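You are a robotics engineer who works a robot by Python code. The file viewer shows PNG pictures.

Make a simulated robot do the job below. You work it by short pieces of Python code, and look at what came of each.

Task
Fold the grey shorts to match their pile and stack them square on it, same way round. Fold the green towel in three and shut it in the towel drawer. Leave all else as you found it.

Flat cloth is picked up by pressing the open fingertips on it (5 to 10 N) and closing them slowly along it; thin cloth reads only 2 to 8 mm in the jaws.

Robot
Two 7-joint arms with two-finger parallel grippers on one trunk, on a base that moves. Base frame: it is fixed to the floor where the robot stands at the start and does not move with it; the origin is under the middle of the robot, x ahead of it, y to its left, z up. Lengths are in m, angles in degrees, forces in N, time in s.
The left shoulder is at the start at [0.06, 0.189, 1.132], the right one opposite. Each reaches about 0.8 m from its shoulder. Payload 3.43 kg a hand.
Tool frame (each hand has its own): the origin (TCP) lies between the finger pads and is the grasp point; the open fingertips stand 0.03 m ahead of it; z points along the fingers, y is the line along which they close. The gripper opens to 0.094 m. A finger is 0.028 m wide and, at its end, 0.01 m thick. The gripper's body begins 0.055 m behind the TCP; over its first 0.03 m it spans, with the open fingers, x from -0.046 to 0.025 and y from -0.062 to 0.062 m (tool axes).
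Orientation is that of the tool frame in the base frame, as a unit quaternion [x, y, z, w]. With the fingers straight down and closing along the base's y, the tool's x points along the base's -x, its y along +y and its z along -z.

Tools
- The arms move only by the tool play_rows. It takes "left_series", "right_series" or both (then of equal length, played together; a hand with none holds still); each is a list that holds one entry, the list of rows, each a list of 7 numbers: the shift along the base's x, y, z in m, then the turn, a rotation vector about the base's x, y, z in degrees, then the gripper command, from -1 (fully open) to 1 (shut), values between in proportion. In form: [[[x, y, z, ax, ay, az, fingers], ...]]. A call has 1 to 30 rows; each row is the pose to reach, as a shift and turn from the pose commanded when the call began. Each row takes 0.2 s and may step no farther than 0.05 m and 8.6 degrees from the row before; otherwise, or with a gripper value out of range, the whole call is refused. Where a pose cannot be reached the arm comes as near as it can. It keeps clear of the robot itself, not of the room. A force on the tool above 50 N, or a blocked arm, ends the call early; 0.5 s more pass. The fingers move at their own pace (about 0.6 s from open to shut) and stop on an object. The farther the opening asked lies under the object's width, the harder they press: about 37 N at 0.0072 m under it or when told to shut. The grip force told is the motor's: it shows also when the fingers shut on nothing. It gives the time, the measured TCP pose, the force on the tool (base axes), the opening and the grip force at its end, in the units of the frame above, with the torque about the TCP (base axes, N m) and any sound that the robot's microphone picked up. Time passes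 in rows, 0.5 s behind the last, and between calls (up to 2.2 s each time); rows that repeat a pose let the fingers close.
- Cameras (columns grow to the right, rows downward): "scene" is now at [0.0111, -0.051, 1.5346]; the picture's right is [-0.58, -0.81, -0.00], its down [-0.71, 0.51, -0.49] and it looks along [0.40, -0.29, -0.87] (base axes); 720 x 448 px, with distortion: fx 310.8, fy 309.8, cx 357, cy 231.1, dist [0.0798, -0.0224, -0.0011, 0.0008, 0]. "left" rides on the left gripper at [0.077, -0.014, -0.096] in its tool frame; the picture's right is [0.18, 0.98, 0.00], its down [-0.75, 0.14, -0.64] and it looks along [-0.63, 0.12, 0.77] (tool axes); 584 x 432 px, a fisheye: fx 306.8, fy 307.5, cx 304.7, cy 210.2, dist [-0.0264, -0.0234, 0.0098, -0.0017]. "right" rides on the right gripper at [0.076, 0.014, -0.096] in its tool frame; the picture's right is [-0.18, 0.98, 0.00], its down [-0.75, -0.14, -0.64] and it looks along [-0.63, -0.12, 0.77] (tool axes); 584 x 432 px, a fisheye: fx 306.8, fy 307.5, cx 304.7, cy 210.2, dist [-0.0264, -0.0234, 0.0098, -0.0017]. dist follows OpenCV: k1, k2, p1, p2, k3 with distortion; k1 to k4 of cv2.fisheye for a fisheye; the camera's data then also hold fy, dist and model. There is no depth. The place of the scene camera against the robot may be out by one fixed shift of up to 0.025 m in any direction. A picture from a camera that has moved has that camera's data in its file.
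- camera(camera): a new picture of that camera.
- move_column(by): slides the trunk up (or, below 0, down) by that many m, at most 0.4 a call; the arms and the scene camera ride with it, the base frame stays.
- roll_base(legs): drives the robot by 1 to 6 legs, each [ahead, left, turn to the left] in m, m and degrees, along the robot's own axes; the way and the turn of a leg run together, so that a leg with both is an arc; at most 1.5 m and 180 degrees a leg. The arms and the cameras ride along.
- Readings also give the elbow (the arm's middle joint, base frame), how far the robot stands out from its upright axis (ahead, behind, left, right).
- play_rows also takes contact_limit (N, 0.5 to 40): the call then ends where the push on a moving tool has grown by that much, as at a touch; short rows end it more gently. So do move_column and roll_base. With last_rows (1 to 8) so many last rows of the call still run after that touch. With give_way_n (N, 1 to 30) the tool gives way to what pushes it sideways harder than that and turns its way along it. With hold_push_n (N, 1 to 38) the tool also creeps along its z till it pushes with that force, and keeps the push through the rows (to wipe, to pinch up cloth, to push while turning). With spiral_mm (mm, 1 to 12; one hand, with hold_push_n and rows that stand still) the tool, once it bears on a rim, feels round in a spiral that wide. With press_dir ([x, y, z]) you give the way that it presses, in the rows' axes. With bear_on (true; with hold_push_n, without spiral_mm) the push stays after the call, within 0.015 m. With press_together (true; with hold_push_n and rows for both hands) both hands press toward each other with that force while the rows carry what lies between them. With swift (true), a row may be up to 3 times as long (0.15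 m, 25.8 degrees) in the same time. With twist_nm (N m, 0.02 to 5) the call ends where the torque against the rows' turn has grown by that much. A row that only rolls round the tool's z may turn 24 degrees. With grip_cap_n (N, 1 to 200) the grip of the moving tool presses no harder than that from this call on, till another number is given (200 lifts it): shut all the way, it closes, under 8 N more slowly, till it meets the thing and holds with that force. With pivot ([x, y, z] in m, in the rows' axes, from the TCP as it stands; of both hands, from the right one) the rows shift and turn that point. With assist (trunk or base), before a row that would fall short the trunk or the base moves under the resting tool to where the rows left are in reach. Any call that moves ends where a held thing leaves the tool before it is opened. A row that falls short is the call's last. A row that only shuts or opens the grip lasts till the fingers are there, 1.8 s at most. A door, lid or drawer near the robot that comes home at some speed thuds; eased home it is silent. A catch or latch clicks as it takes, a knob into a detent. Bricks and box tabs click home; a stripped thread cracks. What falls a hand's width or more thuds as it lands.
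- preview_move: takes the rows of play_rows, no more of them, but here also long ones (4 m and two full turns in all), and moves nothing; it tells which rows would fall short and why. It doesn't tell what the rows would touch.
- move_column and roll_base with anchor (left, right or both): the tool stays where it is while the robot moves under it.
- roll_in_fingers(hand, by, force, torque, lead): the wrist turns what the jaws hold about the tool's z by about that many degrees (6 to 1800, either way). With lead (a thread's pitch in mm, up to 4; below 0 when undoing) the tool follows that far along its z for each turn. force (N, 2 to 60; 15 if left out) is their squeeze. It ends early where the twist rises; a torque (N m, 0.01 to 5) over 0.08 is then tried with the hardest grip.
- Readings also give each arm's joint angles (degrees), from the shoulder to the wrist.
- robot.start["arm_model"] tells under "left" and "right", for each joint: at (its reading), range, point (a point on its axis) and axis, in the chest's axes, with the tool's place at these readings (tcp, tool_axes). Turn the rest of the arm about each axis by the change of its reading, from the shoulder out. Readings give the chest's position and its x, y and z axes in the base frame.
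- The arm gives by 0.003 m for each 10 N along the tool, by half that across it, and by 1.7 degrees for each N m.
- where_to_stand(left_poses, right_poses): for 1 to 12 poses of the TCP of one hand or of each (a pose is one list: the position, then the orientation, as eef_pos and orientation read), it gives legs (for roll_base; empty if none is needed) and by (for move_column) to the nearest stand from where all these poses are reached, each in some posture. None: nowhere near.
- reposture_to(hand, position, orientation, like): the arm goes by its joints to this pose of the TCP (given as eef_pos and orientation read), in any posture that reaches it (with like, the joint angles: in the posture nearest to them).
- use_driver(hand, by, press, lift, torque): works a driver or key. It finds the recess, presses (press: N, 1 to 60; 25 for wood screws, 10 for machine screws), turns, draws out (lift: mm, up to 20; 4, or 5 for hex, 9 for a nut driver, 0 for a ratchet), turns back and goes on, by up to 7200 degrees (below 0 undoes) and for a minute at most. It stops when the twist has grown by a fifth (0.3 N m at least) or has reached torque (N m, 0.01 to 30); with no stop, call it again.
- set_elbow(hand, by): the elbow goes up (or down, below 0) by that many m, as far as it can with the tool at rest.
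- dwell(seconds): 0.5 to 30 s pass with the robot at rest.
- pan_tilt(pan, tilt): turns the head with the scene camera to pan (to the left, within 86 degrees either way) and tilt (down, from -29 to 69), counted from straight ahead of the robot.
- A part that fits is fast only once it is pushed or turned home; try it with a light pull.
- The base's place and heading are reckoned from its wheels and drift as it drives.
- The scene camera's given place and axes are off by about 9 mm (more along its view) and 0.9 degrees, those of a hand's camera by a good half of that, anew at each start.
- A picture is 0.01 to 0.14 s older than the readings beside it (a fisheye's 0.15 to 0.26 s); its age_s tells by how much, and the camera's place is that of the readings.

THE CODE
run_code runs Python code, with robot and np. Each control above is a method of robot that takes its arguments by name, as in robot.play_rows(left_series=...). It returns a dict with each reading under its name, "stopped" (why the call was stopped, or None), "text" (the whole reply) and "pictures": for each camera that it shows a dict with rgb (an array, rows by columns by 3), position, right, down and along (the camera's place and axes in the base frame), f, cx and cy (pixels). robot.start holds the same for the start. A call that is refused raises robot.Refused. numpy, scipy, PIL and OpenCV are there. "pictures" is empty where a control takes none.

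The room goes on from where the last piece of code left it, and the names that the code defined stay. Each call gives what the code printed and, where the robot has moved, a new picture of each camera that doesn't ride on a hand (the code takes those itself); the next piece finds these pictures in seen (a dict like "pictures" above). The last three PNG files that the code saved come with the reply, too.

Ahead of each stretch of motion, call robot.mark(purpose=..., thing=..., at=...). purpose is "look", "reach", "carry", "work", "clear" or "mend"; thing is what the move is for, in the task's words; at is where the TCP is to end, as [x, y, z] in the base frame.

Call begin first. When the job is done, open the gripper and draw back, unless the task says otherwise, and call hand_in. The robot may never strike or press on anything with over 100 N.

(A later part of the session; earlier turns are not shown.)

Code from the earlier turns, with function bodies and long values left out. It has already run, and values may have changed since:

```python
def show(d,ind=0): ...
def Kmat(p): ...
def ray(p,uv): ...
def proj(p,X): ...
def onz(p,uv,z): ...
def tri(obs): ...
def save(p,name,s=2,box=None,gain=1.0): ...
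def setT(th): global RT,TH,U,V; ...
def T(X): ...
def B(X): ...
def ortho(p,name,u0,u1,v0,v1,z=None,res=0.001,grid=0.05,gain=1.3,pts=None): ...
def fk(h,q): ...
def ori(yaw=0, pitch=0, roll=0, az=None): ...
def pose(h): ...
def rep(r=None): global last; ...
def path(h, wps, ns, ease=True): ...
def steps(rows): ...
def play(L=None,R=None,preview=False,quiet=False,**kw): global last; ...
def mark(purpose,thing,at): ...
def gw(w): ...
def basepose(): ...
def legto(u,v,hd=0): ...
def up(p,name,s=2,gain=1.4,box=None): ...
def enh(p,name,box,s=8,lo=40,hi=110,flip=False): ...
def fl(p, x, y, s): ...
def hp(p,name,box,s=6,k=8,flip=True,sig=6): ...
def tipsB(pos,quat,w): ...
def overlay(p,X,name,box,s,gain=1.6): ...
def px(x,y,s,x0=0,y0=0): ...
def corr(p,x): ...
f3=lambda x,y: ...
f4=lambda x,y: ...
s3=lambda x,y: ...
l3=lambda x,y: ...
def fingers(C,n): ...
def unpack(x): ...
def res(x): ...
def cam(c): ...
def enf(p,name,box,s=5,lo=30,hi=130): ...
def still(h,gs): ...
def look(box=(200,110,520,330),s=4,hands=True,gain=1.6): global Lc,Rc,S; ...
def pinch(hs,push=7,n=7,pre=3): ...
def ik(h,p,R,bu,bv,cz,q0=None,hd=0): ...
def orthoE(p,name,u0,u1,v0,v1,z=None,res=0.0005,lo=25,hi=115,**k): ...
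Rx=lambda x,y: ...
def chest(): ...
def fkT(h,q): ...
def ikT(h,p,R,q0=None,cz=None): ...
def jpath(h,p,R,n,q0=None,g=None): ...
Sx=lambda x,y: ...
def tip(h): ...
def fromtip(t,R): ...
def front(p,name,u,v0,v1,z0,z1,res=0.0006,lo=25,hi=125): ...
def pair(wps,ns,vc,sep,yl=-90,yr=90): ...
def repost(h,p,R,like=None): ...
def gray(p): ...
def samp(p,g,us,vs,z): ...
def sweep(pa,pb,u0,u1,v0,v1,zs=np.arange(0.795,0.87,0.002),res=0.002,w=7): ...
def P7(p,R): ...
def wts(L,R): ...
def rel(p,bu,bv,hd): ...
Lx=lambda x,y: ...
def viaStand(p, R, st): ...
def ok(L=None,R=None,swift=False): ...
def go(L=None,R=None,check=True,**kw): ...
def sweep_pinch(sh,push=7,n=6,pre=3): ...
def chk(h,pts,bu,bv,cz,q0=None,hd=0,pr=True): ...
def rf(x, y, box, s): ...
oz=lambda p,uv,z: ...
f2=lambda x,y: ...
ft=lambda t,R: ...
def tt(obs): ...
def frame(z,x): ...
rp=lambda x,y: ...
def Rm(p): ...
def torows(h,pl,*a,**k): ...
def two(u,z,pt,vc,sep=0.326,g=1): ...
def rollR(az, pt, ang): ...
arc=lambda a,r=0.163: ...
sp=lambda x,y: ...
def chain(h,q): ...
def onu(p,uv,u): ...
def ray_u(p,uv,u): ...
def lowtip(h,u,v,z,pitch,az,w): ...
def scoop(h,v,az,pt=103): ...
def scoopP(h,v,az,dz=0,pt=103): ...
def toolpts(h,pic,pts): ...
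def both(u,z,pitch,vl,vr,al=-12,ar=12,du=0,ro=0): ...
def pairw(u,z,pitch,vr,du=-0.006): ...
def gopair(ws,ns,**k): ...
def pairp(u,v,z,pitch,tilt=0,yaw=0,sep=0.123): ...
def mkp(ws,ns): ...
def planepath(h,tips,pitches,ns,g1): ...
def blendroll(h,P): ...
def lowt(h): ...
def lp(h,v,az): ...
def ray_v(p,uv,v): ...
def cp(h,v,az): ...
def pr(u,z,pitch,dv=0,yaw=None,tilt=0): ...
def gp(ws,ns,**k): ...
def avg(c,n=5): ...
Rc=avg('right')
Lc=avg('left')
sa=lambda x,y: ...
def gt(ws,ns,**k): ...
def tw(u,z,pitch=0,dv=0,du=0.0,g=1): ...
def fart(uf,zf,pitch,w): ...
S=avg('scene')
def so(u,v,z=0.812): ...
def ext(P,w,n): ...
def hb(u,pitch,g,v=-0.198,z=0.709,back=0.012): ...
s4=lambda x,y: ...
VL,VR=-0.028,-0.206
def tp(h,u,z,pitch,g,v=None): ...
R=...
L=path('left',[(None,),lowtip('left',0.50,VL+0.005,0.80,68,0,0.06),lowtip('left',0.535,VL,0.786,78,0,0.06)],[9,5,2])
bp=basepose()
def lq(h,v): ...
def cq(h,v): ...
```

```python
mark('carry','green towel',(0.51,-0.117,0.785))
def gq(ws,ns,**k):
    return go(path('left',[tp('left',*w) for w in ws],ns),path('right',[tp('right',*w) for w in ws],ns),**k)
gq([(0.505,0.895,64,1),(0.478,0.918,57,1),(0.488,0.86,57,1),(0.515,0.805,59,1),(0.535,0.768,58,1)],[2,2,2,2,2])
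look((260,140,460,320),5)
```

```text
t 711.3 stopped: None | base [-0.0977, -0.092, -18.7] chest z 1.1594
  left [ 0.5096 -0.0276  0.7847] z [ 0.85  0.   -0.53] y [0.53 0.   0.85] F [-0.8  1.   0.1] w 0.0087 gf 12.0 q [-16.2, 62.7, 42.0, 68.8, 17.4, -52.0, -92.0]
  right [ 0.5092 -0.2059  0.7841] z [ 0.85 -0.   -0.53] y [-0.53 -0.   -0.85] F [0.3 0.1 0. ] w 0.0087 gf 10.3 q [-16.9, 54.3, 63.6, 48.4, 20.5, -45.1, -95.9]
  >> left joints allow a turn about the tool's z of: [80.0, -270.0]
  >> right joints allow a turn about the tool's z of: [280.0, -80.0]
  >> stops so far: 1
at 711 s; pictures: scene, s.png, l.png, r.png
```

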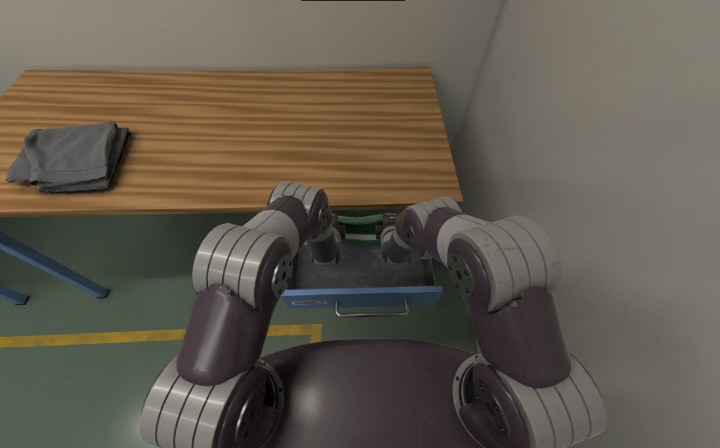

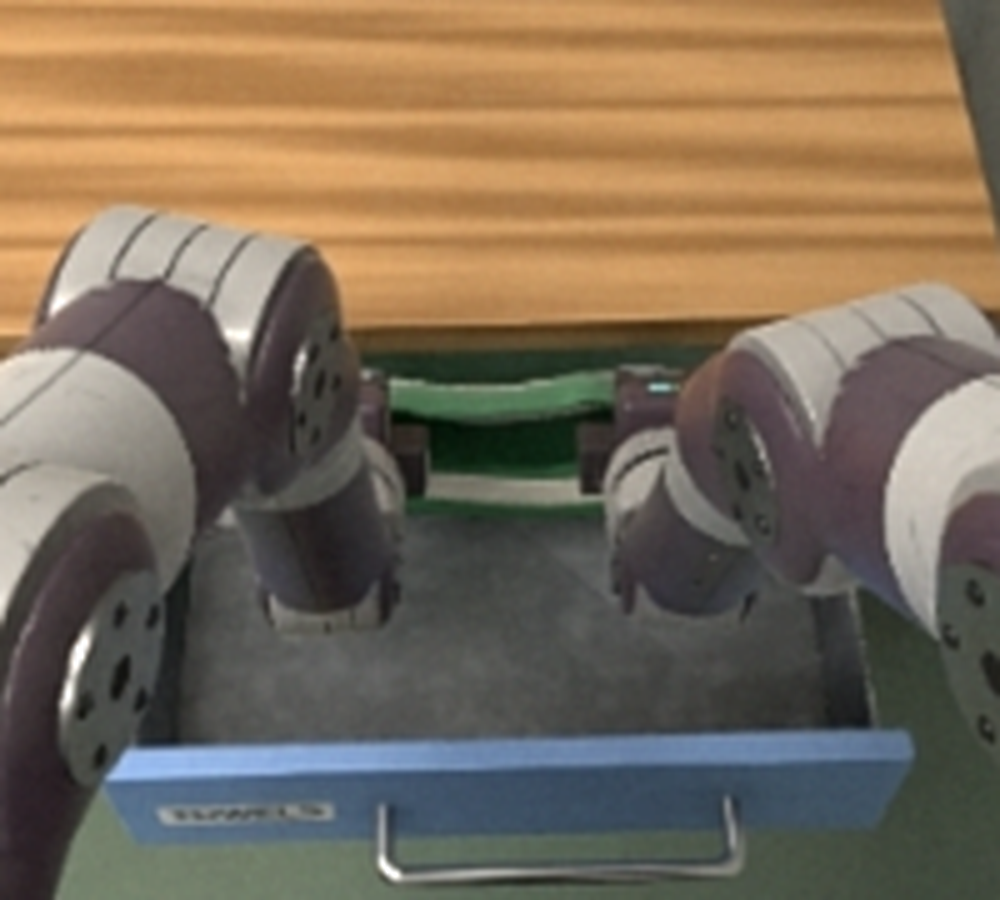

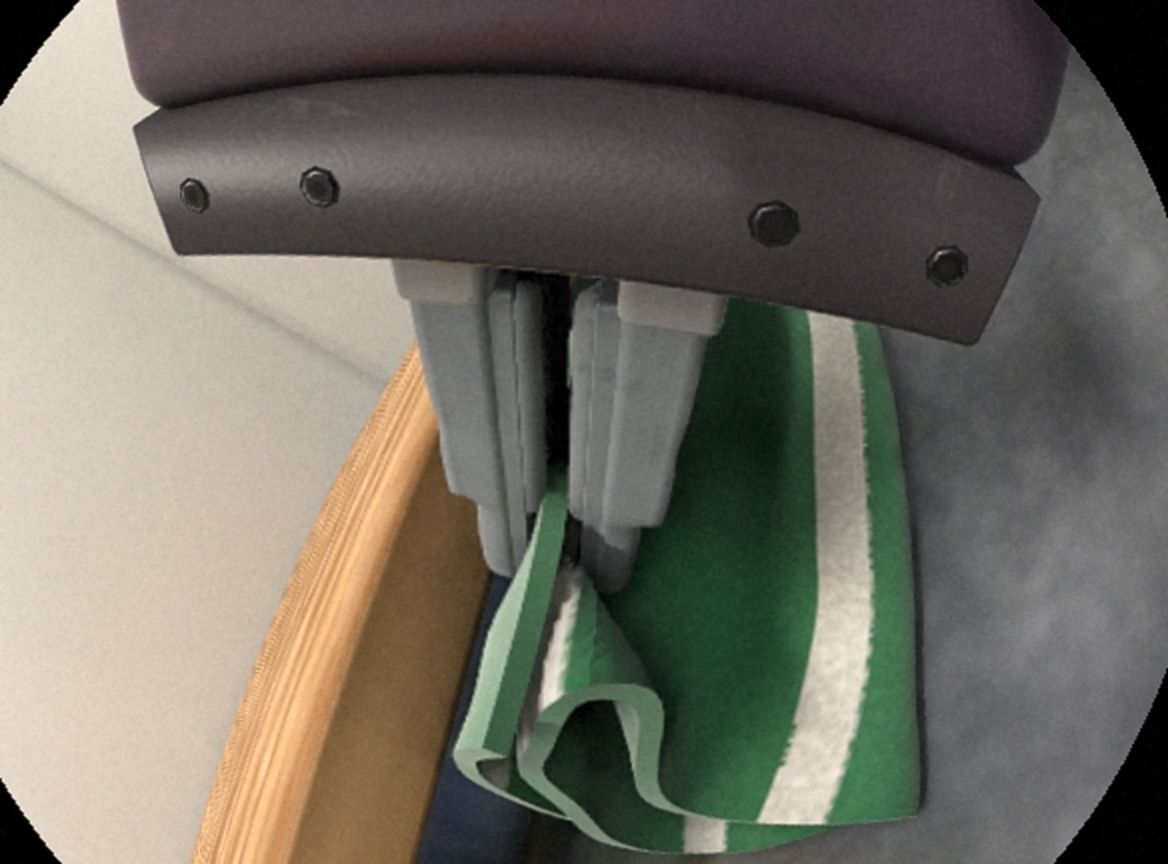

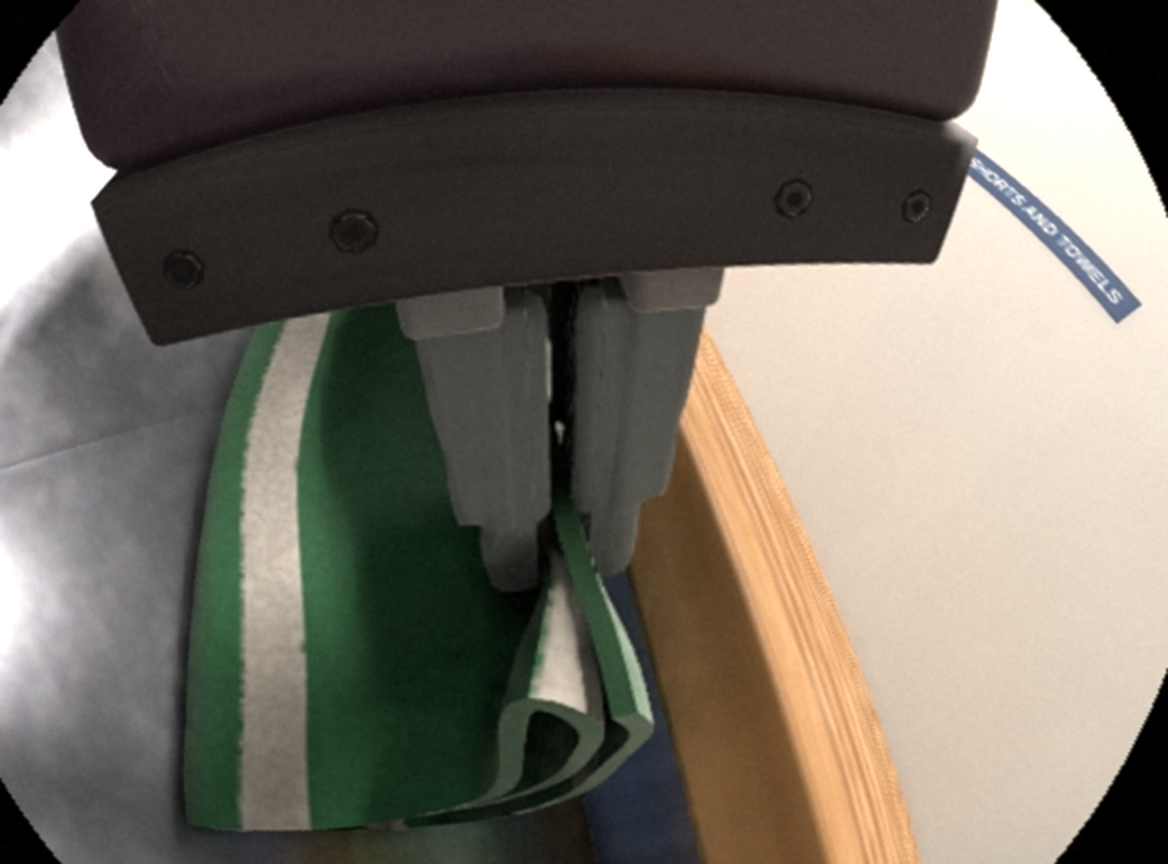

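```python
s5=lambda x,y:(260+x/5,140+y/5)
print('fold corner L',ray_v(Lc,f2(918,812),0.028),oz(Lc,f2(918,812),0.662),'R',ray_v(Rc,f2(190,824),-0.262),oz(Rc,f2(190,824),0.662))
print('stripe L',ray_v(Lc,f2(795,822),0.028),'R',ray_v(Rc,f2(275,828),-0.262))
for z in (0.655,0.665,0.675): print(z,'mid fold',oz(S,s5(500,517),z),oz(Lc,f2(895,400),z),oz(Rc,f2(222,410),z))
print('belly',[ray_v(Lc,f2(*q),0.028) for q in [(660,800),(700,815),(740,821),(650,720)]],[ray_v(Rc,f2(*q),-0.262) for q in [(495,790),(440,808),(360,822)]])
```

```text
fold corner L [0.499, 0.028, 0.672] [0.504, 0.027, 0.662] R [0.537, -0.262, 0.585] [0.5, -0.268, 0.662]
stripe L [0.526, 0.028, 0.691] R [0.549, -0.262, 0.631]
0.655 mid fold [0.502, -0.118, 0.655] [0.5, -0.127, 0.655] [0.499, -0.116, 0.655]
0.665 mid fold [0.497, -0.118, 0.665] [0.496, -0.117, 0.665] [0.495, -0.125, 0.665]
0.675 mid fold [0.491, -0.118, 0.675] [0.491, -0.107, 0.675] [0.49, -0.135, 0.675]
belly [[0.523, 0.028, 0.741], [0.534, 0.028, 0.718], [0.535, 0.028, 0.703], [0.474, 0.028, 0.784]] [[0.53, -0.262, 0.744], [0.542, -0.262, 0.717], [0.549, -0.262, 0.679]]
at 711 s; pictures: none, as the robot has not moved
```

```python
mark('mend','green towel',(0.505,-0.117,0.84))
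gq([(0.533,0.825,60,1)],[3])
look((260,140,460,320),5)
```

```text
t 712.6 stopped: None | base [-0.0977, -0.092, -18.7] chest z 1.1624
  left [ 0.5074 -0.0277  0.8401] z [ 0.86 -0.   -0.51] y [0.51 0.   0.86] F [-0.7  1.  -0.2] w 0.0087 gf 11.8 q [-16.3, 51.2, 45.6, 75.9, 17.5, -52.5, -92.3]
  right [ 0.5075 -0.206   0.8394] z [ 0.86  0.   -0.51] y [-0.51 -0.   -0.86] F [ 0.6  0.1 -0.2] w 0.0087 gf 10.6 q [-17.0, 40.8, 69.4, 54.2, 21.0, -44.8, -96.6]
  >> left joints allow a turn about the tool's z of: [80.0, -270.0]
  >> right joints allow a turn about the tool's z of: [270.0, -80.0]
  >> stops so far: 1
at 713 s; pictures: scene, s.png, l.png, r.png
```

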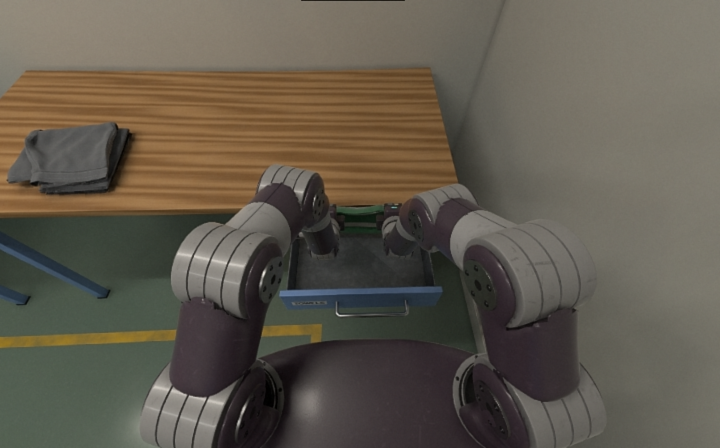

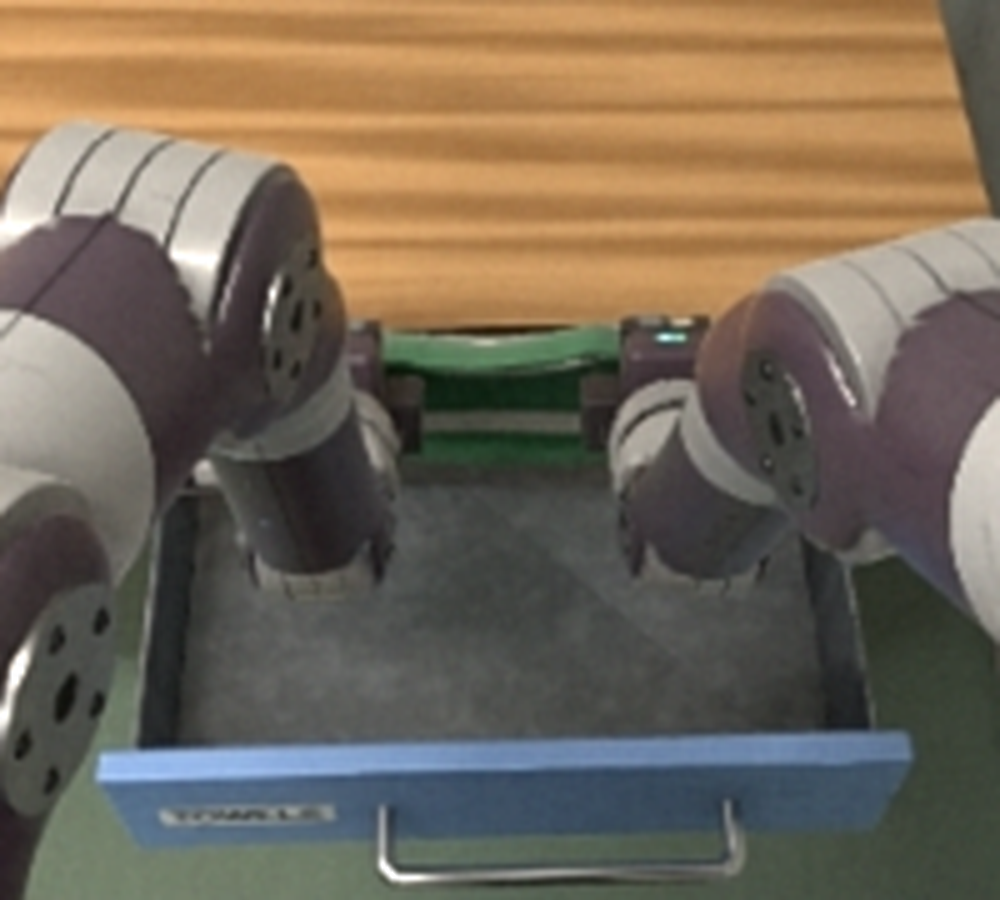

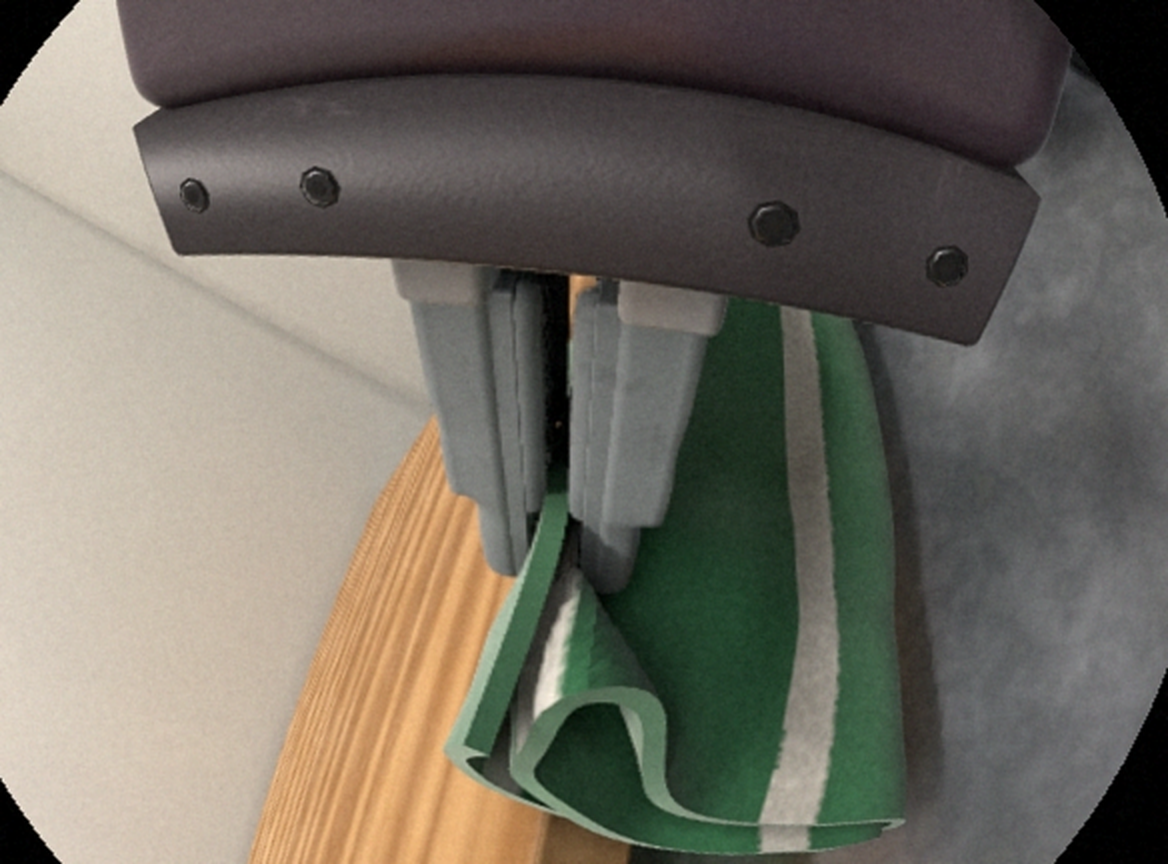

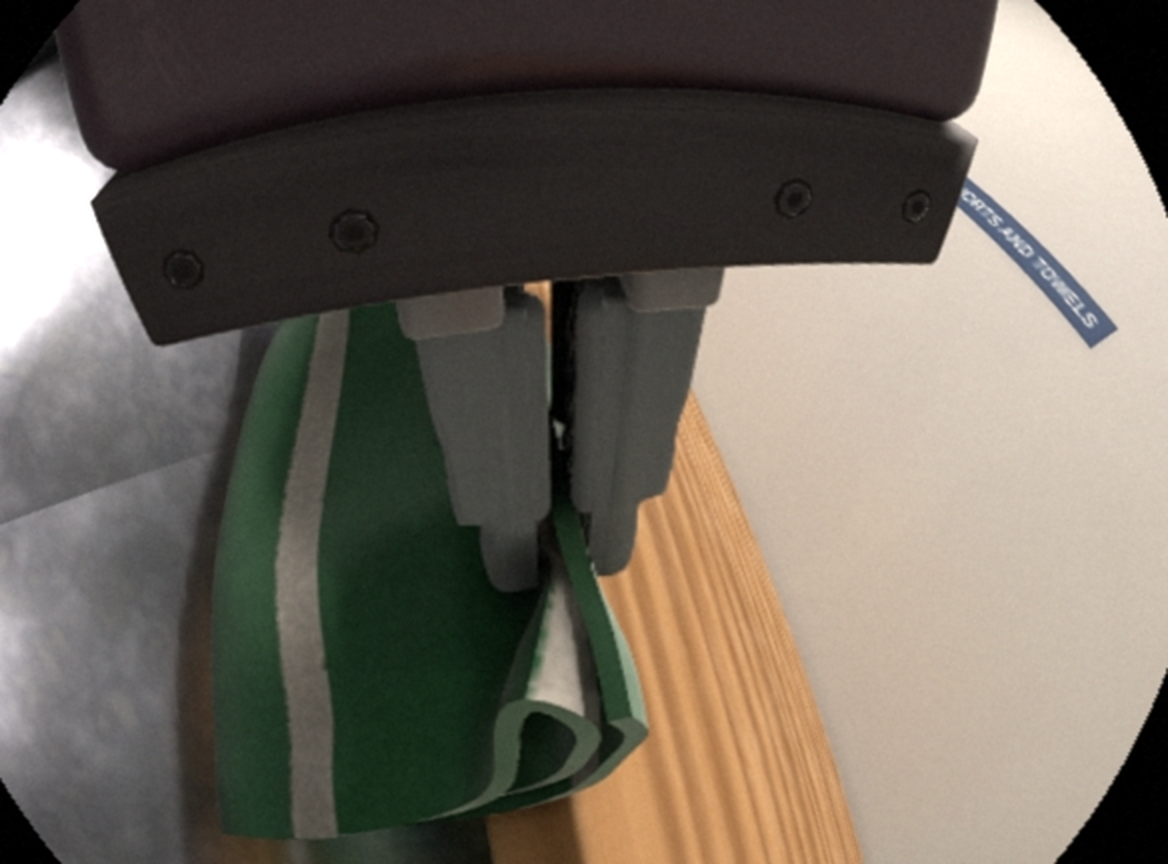

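```python
for q,l,r in [((500,465),(885,480),(217,560))]:
    for z in (0.67,0.68,0.69): print(z,oz(S,s5(*q),z),oz(Lc,f2(*l),z),oz(Rc,f2(*r),z))
for z in (0.72,0.73,0.74): print('stripe',z,oz(S,s5(500,420),z),oz(Lc,f2(808,480),z),oz(Rc,f2(298,560),z))
for z in (0.65,0.66,0.67): print('shadow',z,oz(S,s5(500,484),z),oz(Lc,f2(915,480),z),oz(Rc,f2(182,600),z))
```

```text
0.67 [0.538, -0.119, 0.67] [0.535, -0.128, 0.67] [0.533, -0.153, 0.67]
0.68 [0.531, -0.118, 0.68] [0.53, -0.12, 0.68] [0.528, -0.159, 0.68]
0.69 [0.525, -0.118, 0.69] [0.524, -0.111, 0.69] [0.522, -0.165, 0.69]
stripe 0.72 [0.542, -0.119, 0.72] [0.543, -0.106, 0.72] [0.54, -0.169, 0.72]
stripe 0.73 [0.535, -0.119, 0.73] [0.536, -0.096, 0.73] [0.532, -0.176, 0.73]
stripe 0.74 [0.529, -0.119, 0.74] [0.528, -0.087, 0.74] [0.524, -0.183, 0.74]
shadow 0.65 [0.534, -0.118, 0.65] [0.529, -0.135, 0.65] [0.528, -0.167, 0.65]
shadow 0.66 [0.528, -0.118, 0.66] [0.524, -0.127, 0.66] [0.524, -0.172, 0.66]
shadow 0.67 [0.522, -0.118, 0.67] [0.519, -0.119, 0.67] [0.519, -0.177, 0.67]
at 713 s; pictures: none, as the robot has not moved
```

```python
def tq(h,u,z,pitch,g,a):
    sg=1 if h=='left' else -1
    R=ori(-90*sg,pitch,az=-sg*a);return (ft((u,VL if h=='left' else VR,z),R),R,g)
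def mq(ws,ns): return path('left',[tq('left',*w) for w in ws],ns),path('right',[tq('right',*w) for w in ws],ns)
mark('carry','green towel',(0.39,-0.117,0.705))
L,R=mq([(0.538,0.806,58,1,0),(0.50,0.795,50,1,2),(0.465,0.772,40,1,5),(0.432,0.735,28,1,9),(0.408,0.698,16,1,12),(0.397,0.677,10,1,13)],[1,2,2,2,2,2])
bp=basepose();chk('right',[x[:2] for x in R],*bp[0],1.162,hd=bp[1]);chk('left',[x[:2] for x in L],*bp[0],1.162,hd=bp[1])
go(L,R)
look((260,140,460,320),5)
```

```text
right ([-16, 46, 67, 51, 21, -42, -97], 0.0)
    right ([-16, 43, 68, 53, 20, -39, -95], 0.0)
    right ([-16, 40, 69, 57, 18, -37, -93], 0.0)
    right ([-16, 38, 70, 59, 16, -32, -92], 0.0)
    right ([-15, 38, 70, 60, 14, -28, -90], 0.0)
    right ([-15, 39, 69, 60, 12, -22, -88], 0.0)
    right ([-14, 41, 67, 59, 9, -15, -85], 0.0001)
    right ([-14, 45, 64, 57, 10, -9, -86], 0.0001)
    right ([-14, 51, 58, 57, 11, -2, -88], 0.0003)
    right ([-14, 57, 49, 62, 14, -1, -90], 0.0008)
    right ([-14, 59, 49, 58, -2, 4, -74], 0.0017)
    left ([-16, 56, 44, 72, 18, -50, -93], 0.0)
    left ([-16, 54, 44, 75, 17, -47, -92], 0.0)
    left ([-16, 51, 45, 78, 15, -45, -90], 0.0)
    left ([-16, 49, 45, 80, 14, -40, -88], 0.0)
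    left ([-15, 49, 45, 81, 11, -36, -86], 0.0)
    left ([-15, 50, 44, 81, 9, -30, -85], 0.0)
    left ([-14, 53, 43, 80, 6, -23, -82], 0.0001)
    left ([-14, 56, 41, 77, 5, -16, -81], 0.0)
    left ([-14, 59, 39, 74, 4, -8, -80], 0.0001)
    left ([-14, 62, 37, 73, 5, -5, -81], 0.0001)
    left ([-14, 67, 31, 74, 8, -1, -84], 0.0009)
t 715.8 stopped: None | base [-0.0977, -0.092, -18.7] chest z 1.1627
  left [ 0.3921 -0.0265  0.7087] z [ 0.17 -0.04 -0.98] y [ 0.99 -0.    0.17] F [-1.1  0.5  6.4] w 0.009 gf 13.1 q [-13.9, 63.7, 35.7, 71.7, 4.3, -1.3, -80.9]
  right [ 0.3915 -0.2074  0.7077] z [ 0.18  0.04 -0.98] y [-0.98  0.01 -0.18] F [0.5 0.5 1.9] w 0.0087 gf 10.3 q [-14.4, 62.3, 39.0, 69.2, 16.5, -1.2, -91.8]
  >> left joints allow a turn about the tool's z of: [90.0, -360.0]
  >> right joints allow a turn about the tool's z of: [360.0, -90.0]
  >> stops so far: 1
at 716 s; pictures: scene, s.png, l.png, r.png
```

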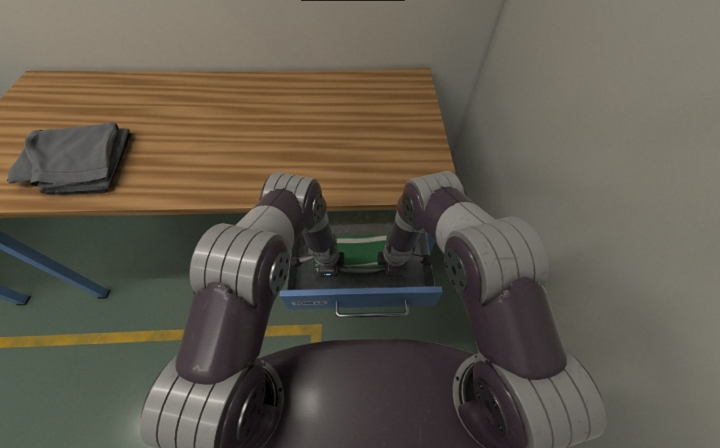

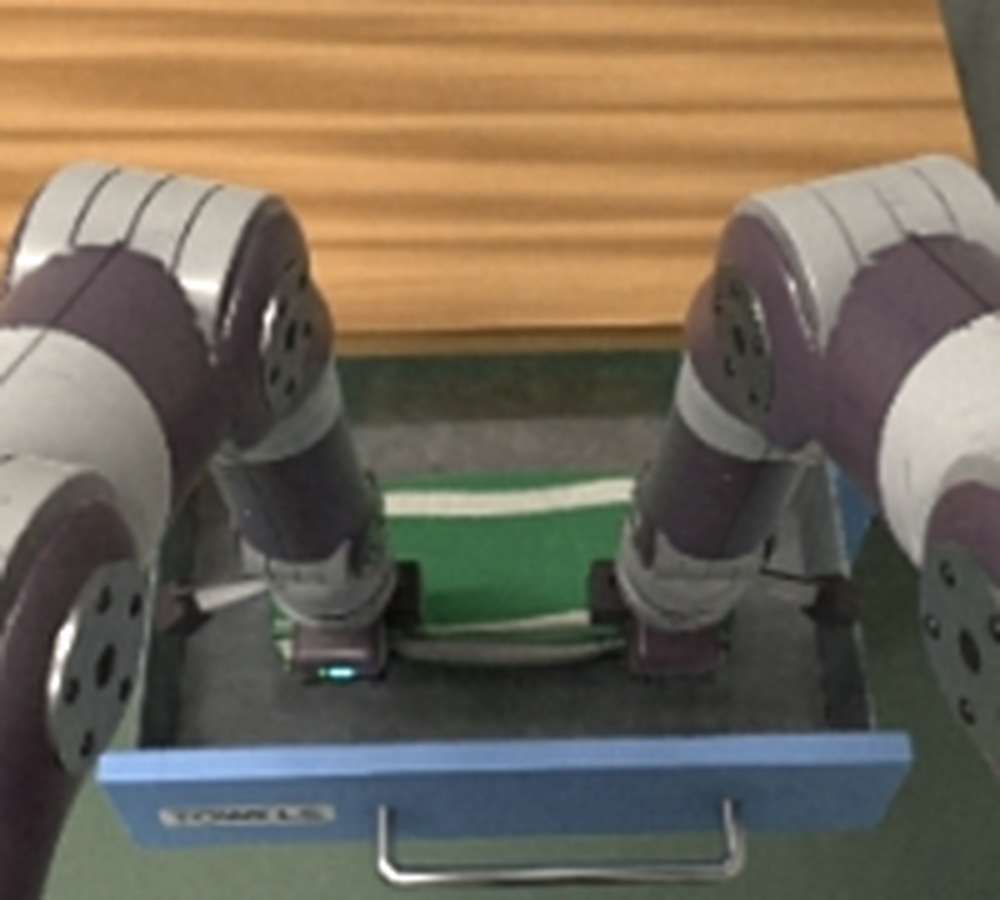

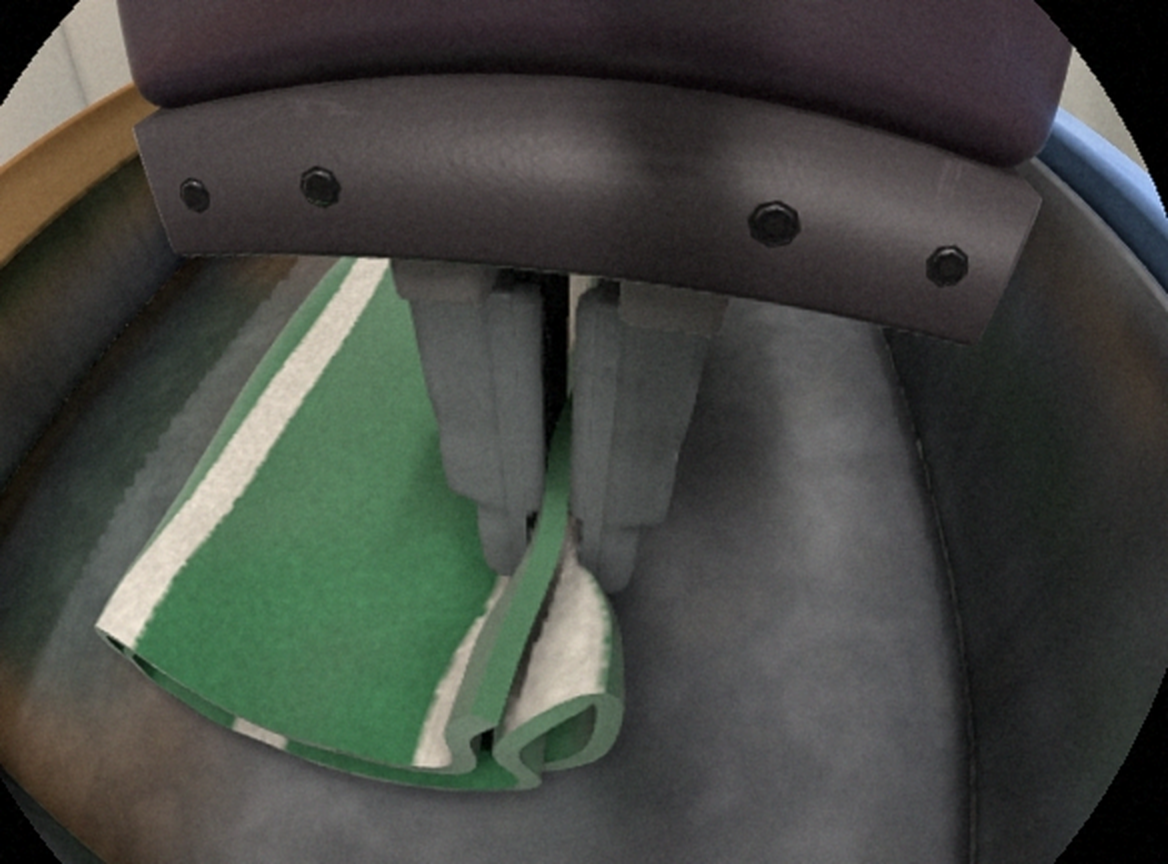

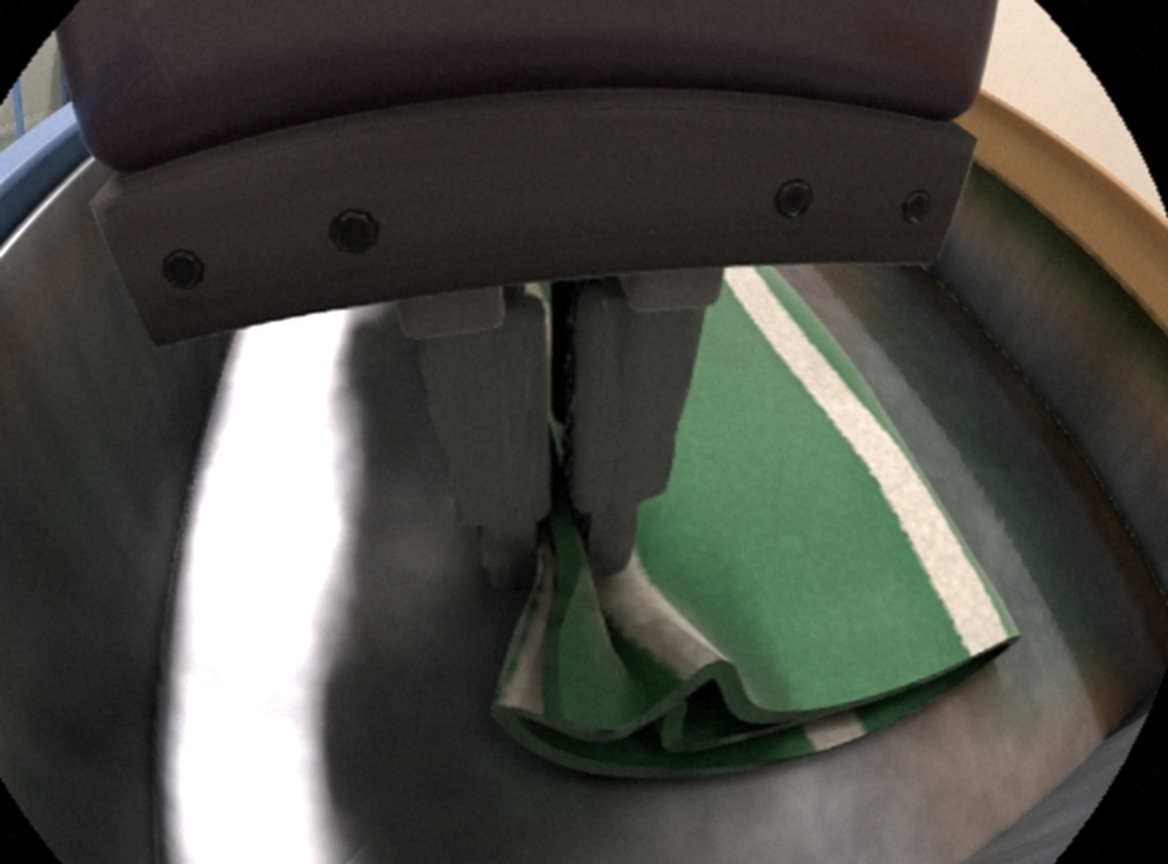

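```python
mark('clear','green towel',(0.385,-0.117,0.82))
def fq(uf,zf,pitch,w,a=14):
    r=np.radians(pitch);return (uf-w/2*np.cos(r),zf-w/2*np.sin(r),pitch,gw(w),a)
L,R=mq([fq(0.404,0.686,3,0.028),fq(0.393,0.686,-7,0.036),fq(0.373,0.688,-13,0.036),fq(0.375,0.725,-11,0.036),fq(0.40,0.79,-4,0.036)],[2,2,2,2,2])
chk('right',[x[:2] for x in R],*bp[0],1.162,hd=bp[1]);chk('left',[x[:2] for x in L],*bp[0],1.162,hd=bp[1])
go(L,R)
look((260,140,460,320),5)
```

```text
right ([-14, 63, 37, 68, 0, 6, -76], 0.0011)
    right ([-14, 64, 35, 67, 0, 11, -76], 0.0)
    right ([-15, 66, 32, 65, 0, 19, -76], 0.0001)
    right ([-15, 68, 30, 63, 0, 26, -76], 0.0001)
    right ([-15, 69, 29, 63, 1, 29, -75], 0.0)
    right ([-15, 69, 28, 62, 1, 33, -75], 0.0)
    right ([-15, 66, 29, 65, 1, 32, -75], 0.0)
    right ([-15, 61, 30, 69, 1, 31, -75], 0.0)
    right ([-15, 54, 32, 74, 0, 28, -75], 0.0)
    right ([-15, 48, 32, 77, 0, 27, -76], 0.0)
    left ([-14, 65, 34, 70, -1, 5, -75], 0.0004)
    left ([-14, 65, 32, 69, 0, 11, -76], 0.0)
    left ([-14, 67, 29, 67, 0, 18, -76], 0.0001)
    left ([-15, 69, 27, 65, 0, 26, -75], 0.0001)
    left ([-15, 70, 27, 65, 0, 29, -75], 0.0)
    left ([-15, 70, 26, 65, 0, 32, -75], 0.0)
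    left ([-15, 67, 27, 67, 0, 31, -75], 0.0)
    left ([-15, 62, 28, 71, 0, 30, -75], 0.0)
    left ([-15, 56, 29, 76, 0, 27, -75], 0.0)
    left ([-14, 49, 29, 80, 0, 26, -76], 0.0)
t 718.8 stopped: None | base [-0.0977, -0.092, -18.7] chest z 1.1624
  left [ 0.3843 -0.0289  0.8196] z [-0.06  0.02 -1.  ] y [ 1.    0.   -0.06] F [-0.5  0.6  0.1] w 0.0362 gf 0.0 q [-14.6, 49.4, 28.4, 81.5, -0.5, 24.4, -75.0]
  right [ 0.3847 -0.2051  0.8208] z [-0.07 -0.02 -1.  ] y [-1.    0.    0.07] F [ 0.   0.2 -0.1] w 0.0359 gf 0.1 q [-14.8, 56.0, 15.0, 90.0, -0.2, 23.1, -74.9]
  >> left joints allow a turn about the tool's z of: [90.0, -240.0]
  >> right joints allow a turn about the tool's z of: [240.0, -90.0]
  >> stops so far: 1
at 719 s; pictures: scene, s.png, l.png, r.png
```

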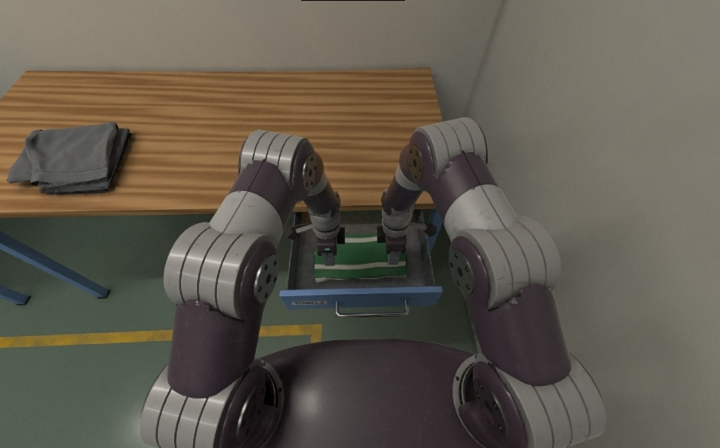

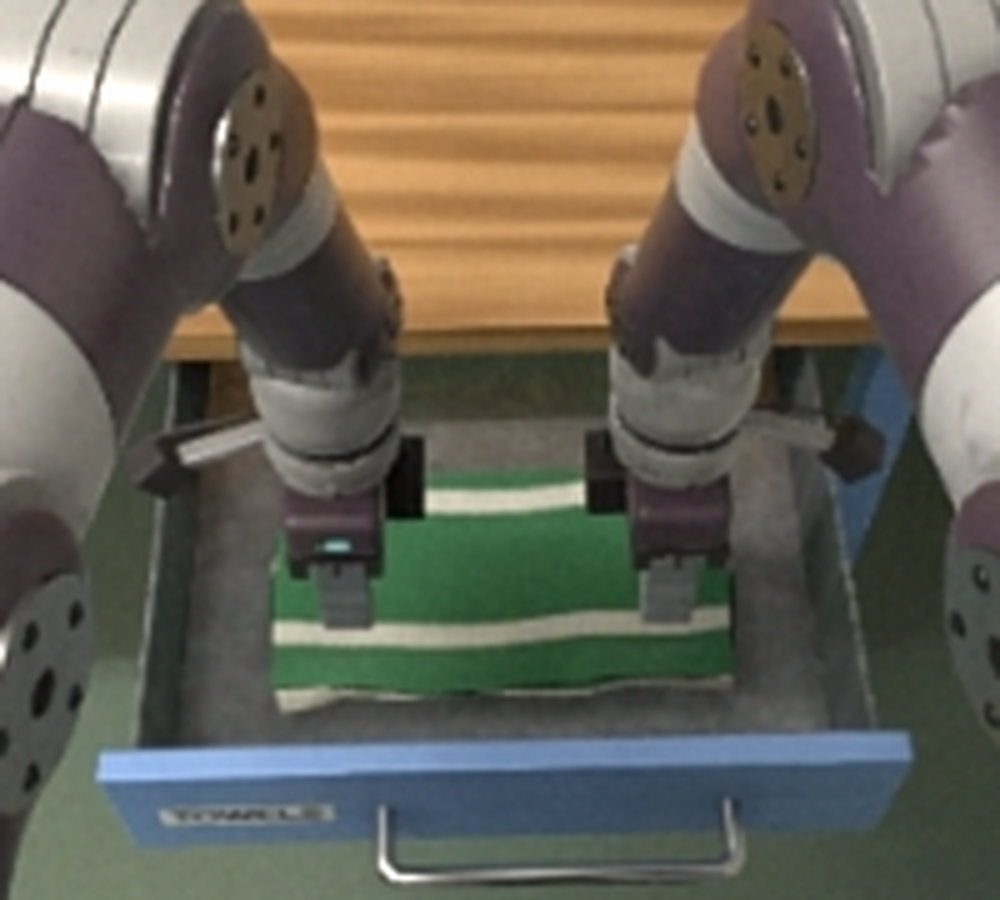

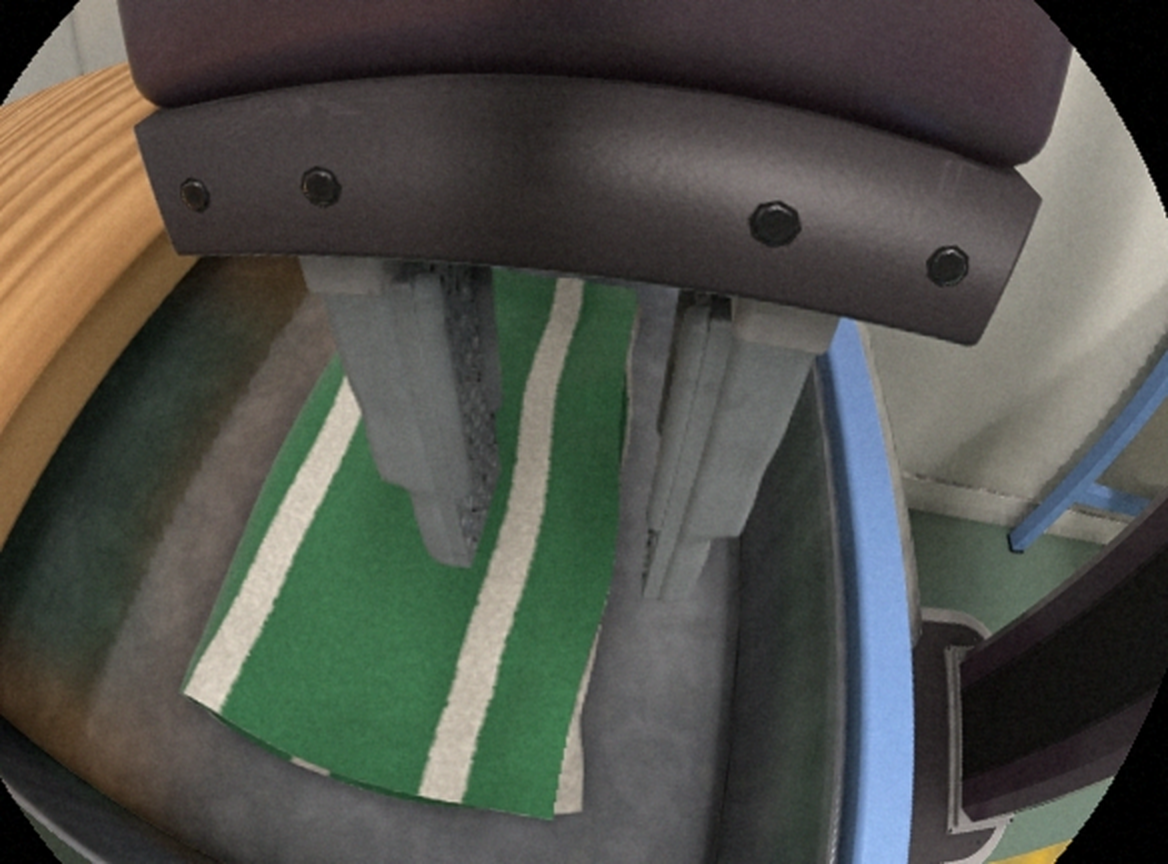

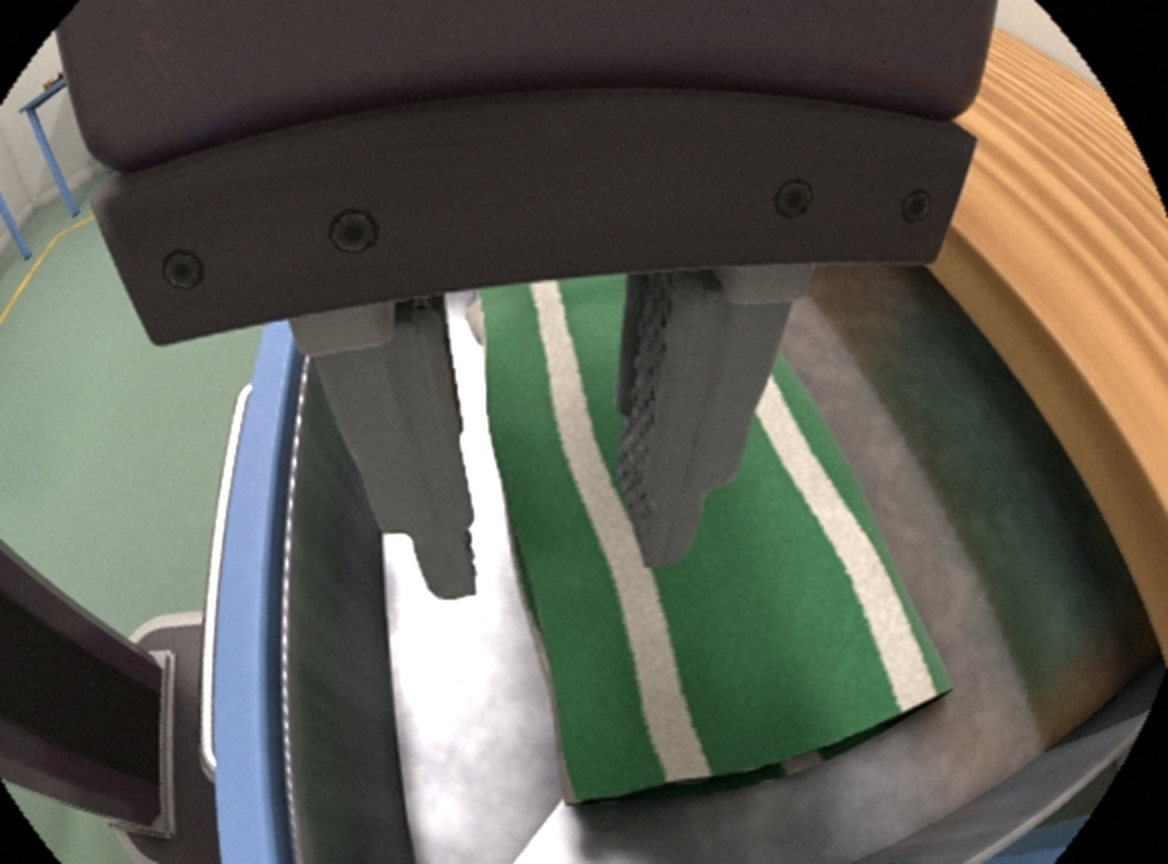

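```python
mark('reach','towel drawer',(0.239,-0.198,0.721))
def hb2(u,pitch,g,a,v=-0.198,z=0.709,back=0.012):
    R=ori(90,pitch,az=a);return (np.array([u,v,z])-back*R.apply([0,0,1]),R,g)
def tr(u,z,pitch,g,a,v=-0.2):
    R=ori(90,pitch,az=a);return (ft((u,v,z),R),R,g)
R=path('right',[tr(0.325,0.812,2,gw(0.034),17),tr(0.258,0.80,8,gw(0.032),21),tr(0.236,0.755,11,gw(0.03),21),hb2(0.241,13,gw(0.03),19),hb2(0.241,13,1,19),hb2(0.241,13,1,19)],[2,2,2,2,2,1])
Rl=ori(-90,-4,az=0)
L=path('left',[(ft((0.375,0.01,0.85),Rl),Rl,gw(0.045)),(ft((0.35,0.09,0.90),Rl),Rl,gw(0.06)),(None,)],[3,4,4])
chk('right',[x[:2] for x in R],*bp[0],1.162,hd=bp[1]);chk('left',[x[:2] for x in L[:8]],*bp[0],1.162,hd=bp[1])
go(L,R)
look((260,140,460,340),5)
```

```text
right ([-16, 49, 18, 99, 1, 15, -74], 0.0001)
    right ([-18, 44, 22, 107, 1, 5, -73], 0.0001)
    right ([-20, 40, 27, 114, -1, -6, -69], 0.0002)
    right ([-22, 39, 32, 119, 0, -17, -68], 0.0001)
    right ([-24, 42, 35, 118, 1, -25, -67], 0.0)
    right ([-24, 47, 38, 115, 1, -31, -67], 0.0)
    right ([-25, 54, 39, 108, 2, -33, -67], 0.0)
    right ([-25, 60, 39, 103, 2, -35, -67], 0.0)
    right ([-25, 60, 39, 103, 2, -35, -67], 0.0)
    right ([-25, 60, 39, 103, 2, -35, -67], 0.0)
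    right ([-25, 60, 39, 103, 2, -35, -67], 0.0)
    left ([-13, 46, 28, 84, 0, 26, -77], 0.0)
    left ([-11, 42, 28, 87, 1, 27, -80], 0.0)
    left ([-9, 39, 28, 89, 1, 28, -82], 0.0)
    left ([-6, 35, 28, 92, 1, 28, -85], 0.0)
    left ([-2, 31, 28, 96, 0, 29, -88], 0.0)
    left ([1, 29, 28, 98, 0, 29, -91], 0.0)
    left ([3, 28, 28, 99, -1, 29, -92], 0.0)
    left ([3, 28, 28, 99, -1, 29, -92], 0.0)
t 722.2 stopped: None | base [-0.0977, -0.092, -18.7] chest z 1.1622
  left [0.3509 0.0894 0.9293] z [-0.07 -0.   -1.  ] y [ 1.   -0.   -0.07] F [-0.5  0.9  0.3] w 0.0602 gf 0.0 q [3.0, 26.9, 28.6, 99.5, -0.1, 29.2, -93.0]
  right [ 0.2381 -0.1994  0.7206] z [ 0.21  0.07 -0.98] y [-0.98 -0.01 -0.21] F [-1.9 -0.7  0.1] w 0.0117 gf 36.9 q [-25.6, 61.2, 36.6, 105.4, 3.0, -36.0, -67.8]
  >> left joints allow a turn about the tool's z of: [80.0, -260.0]
  >> right joints allow a turn about the tool's z of: [240.0, -100.0]
  >> stops so far: 1
at 722 s; pictures: scene, s.png, l.png, r.png
```

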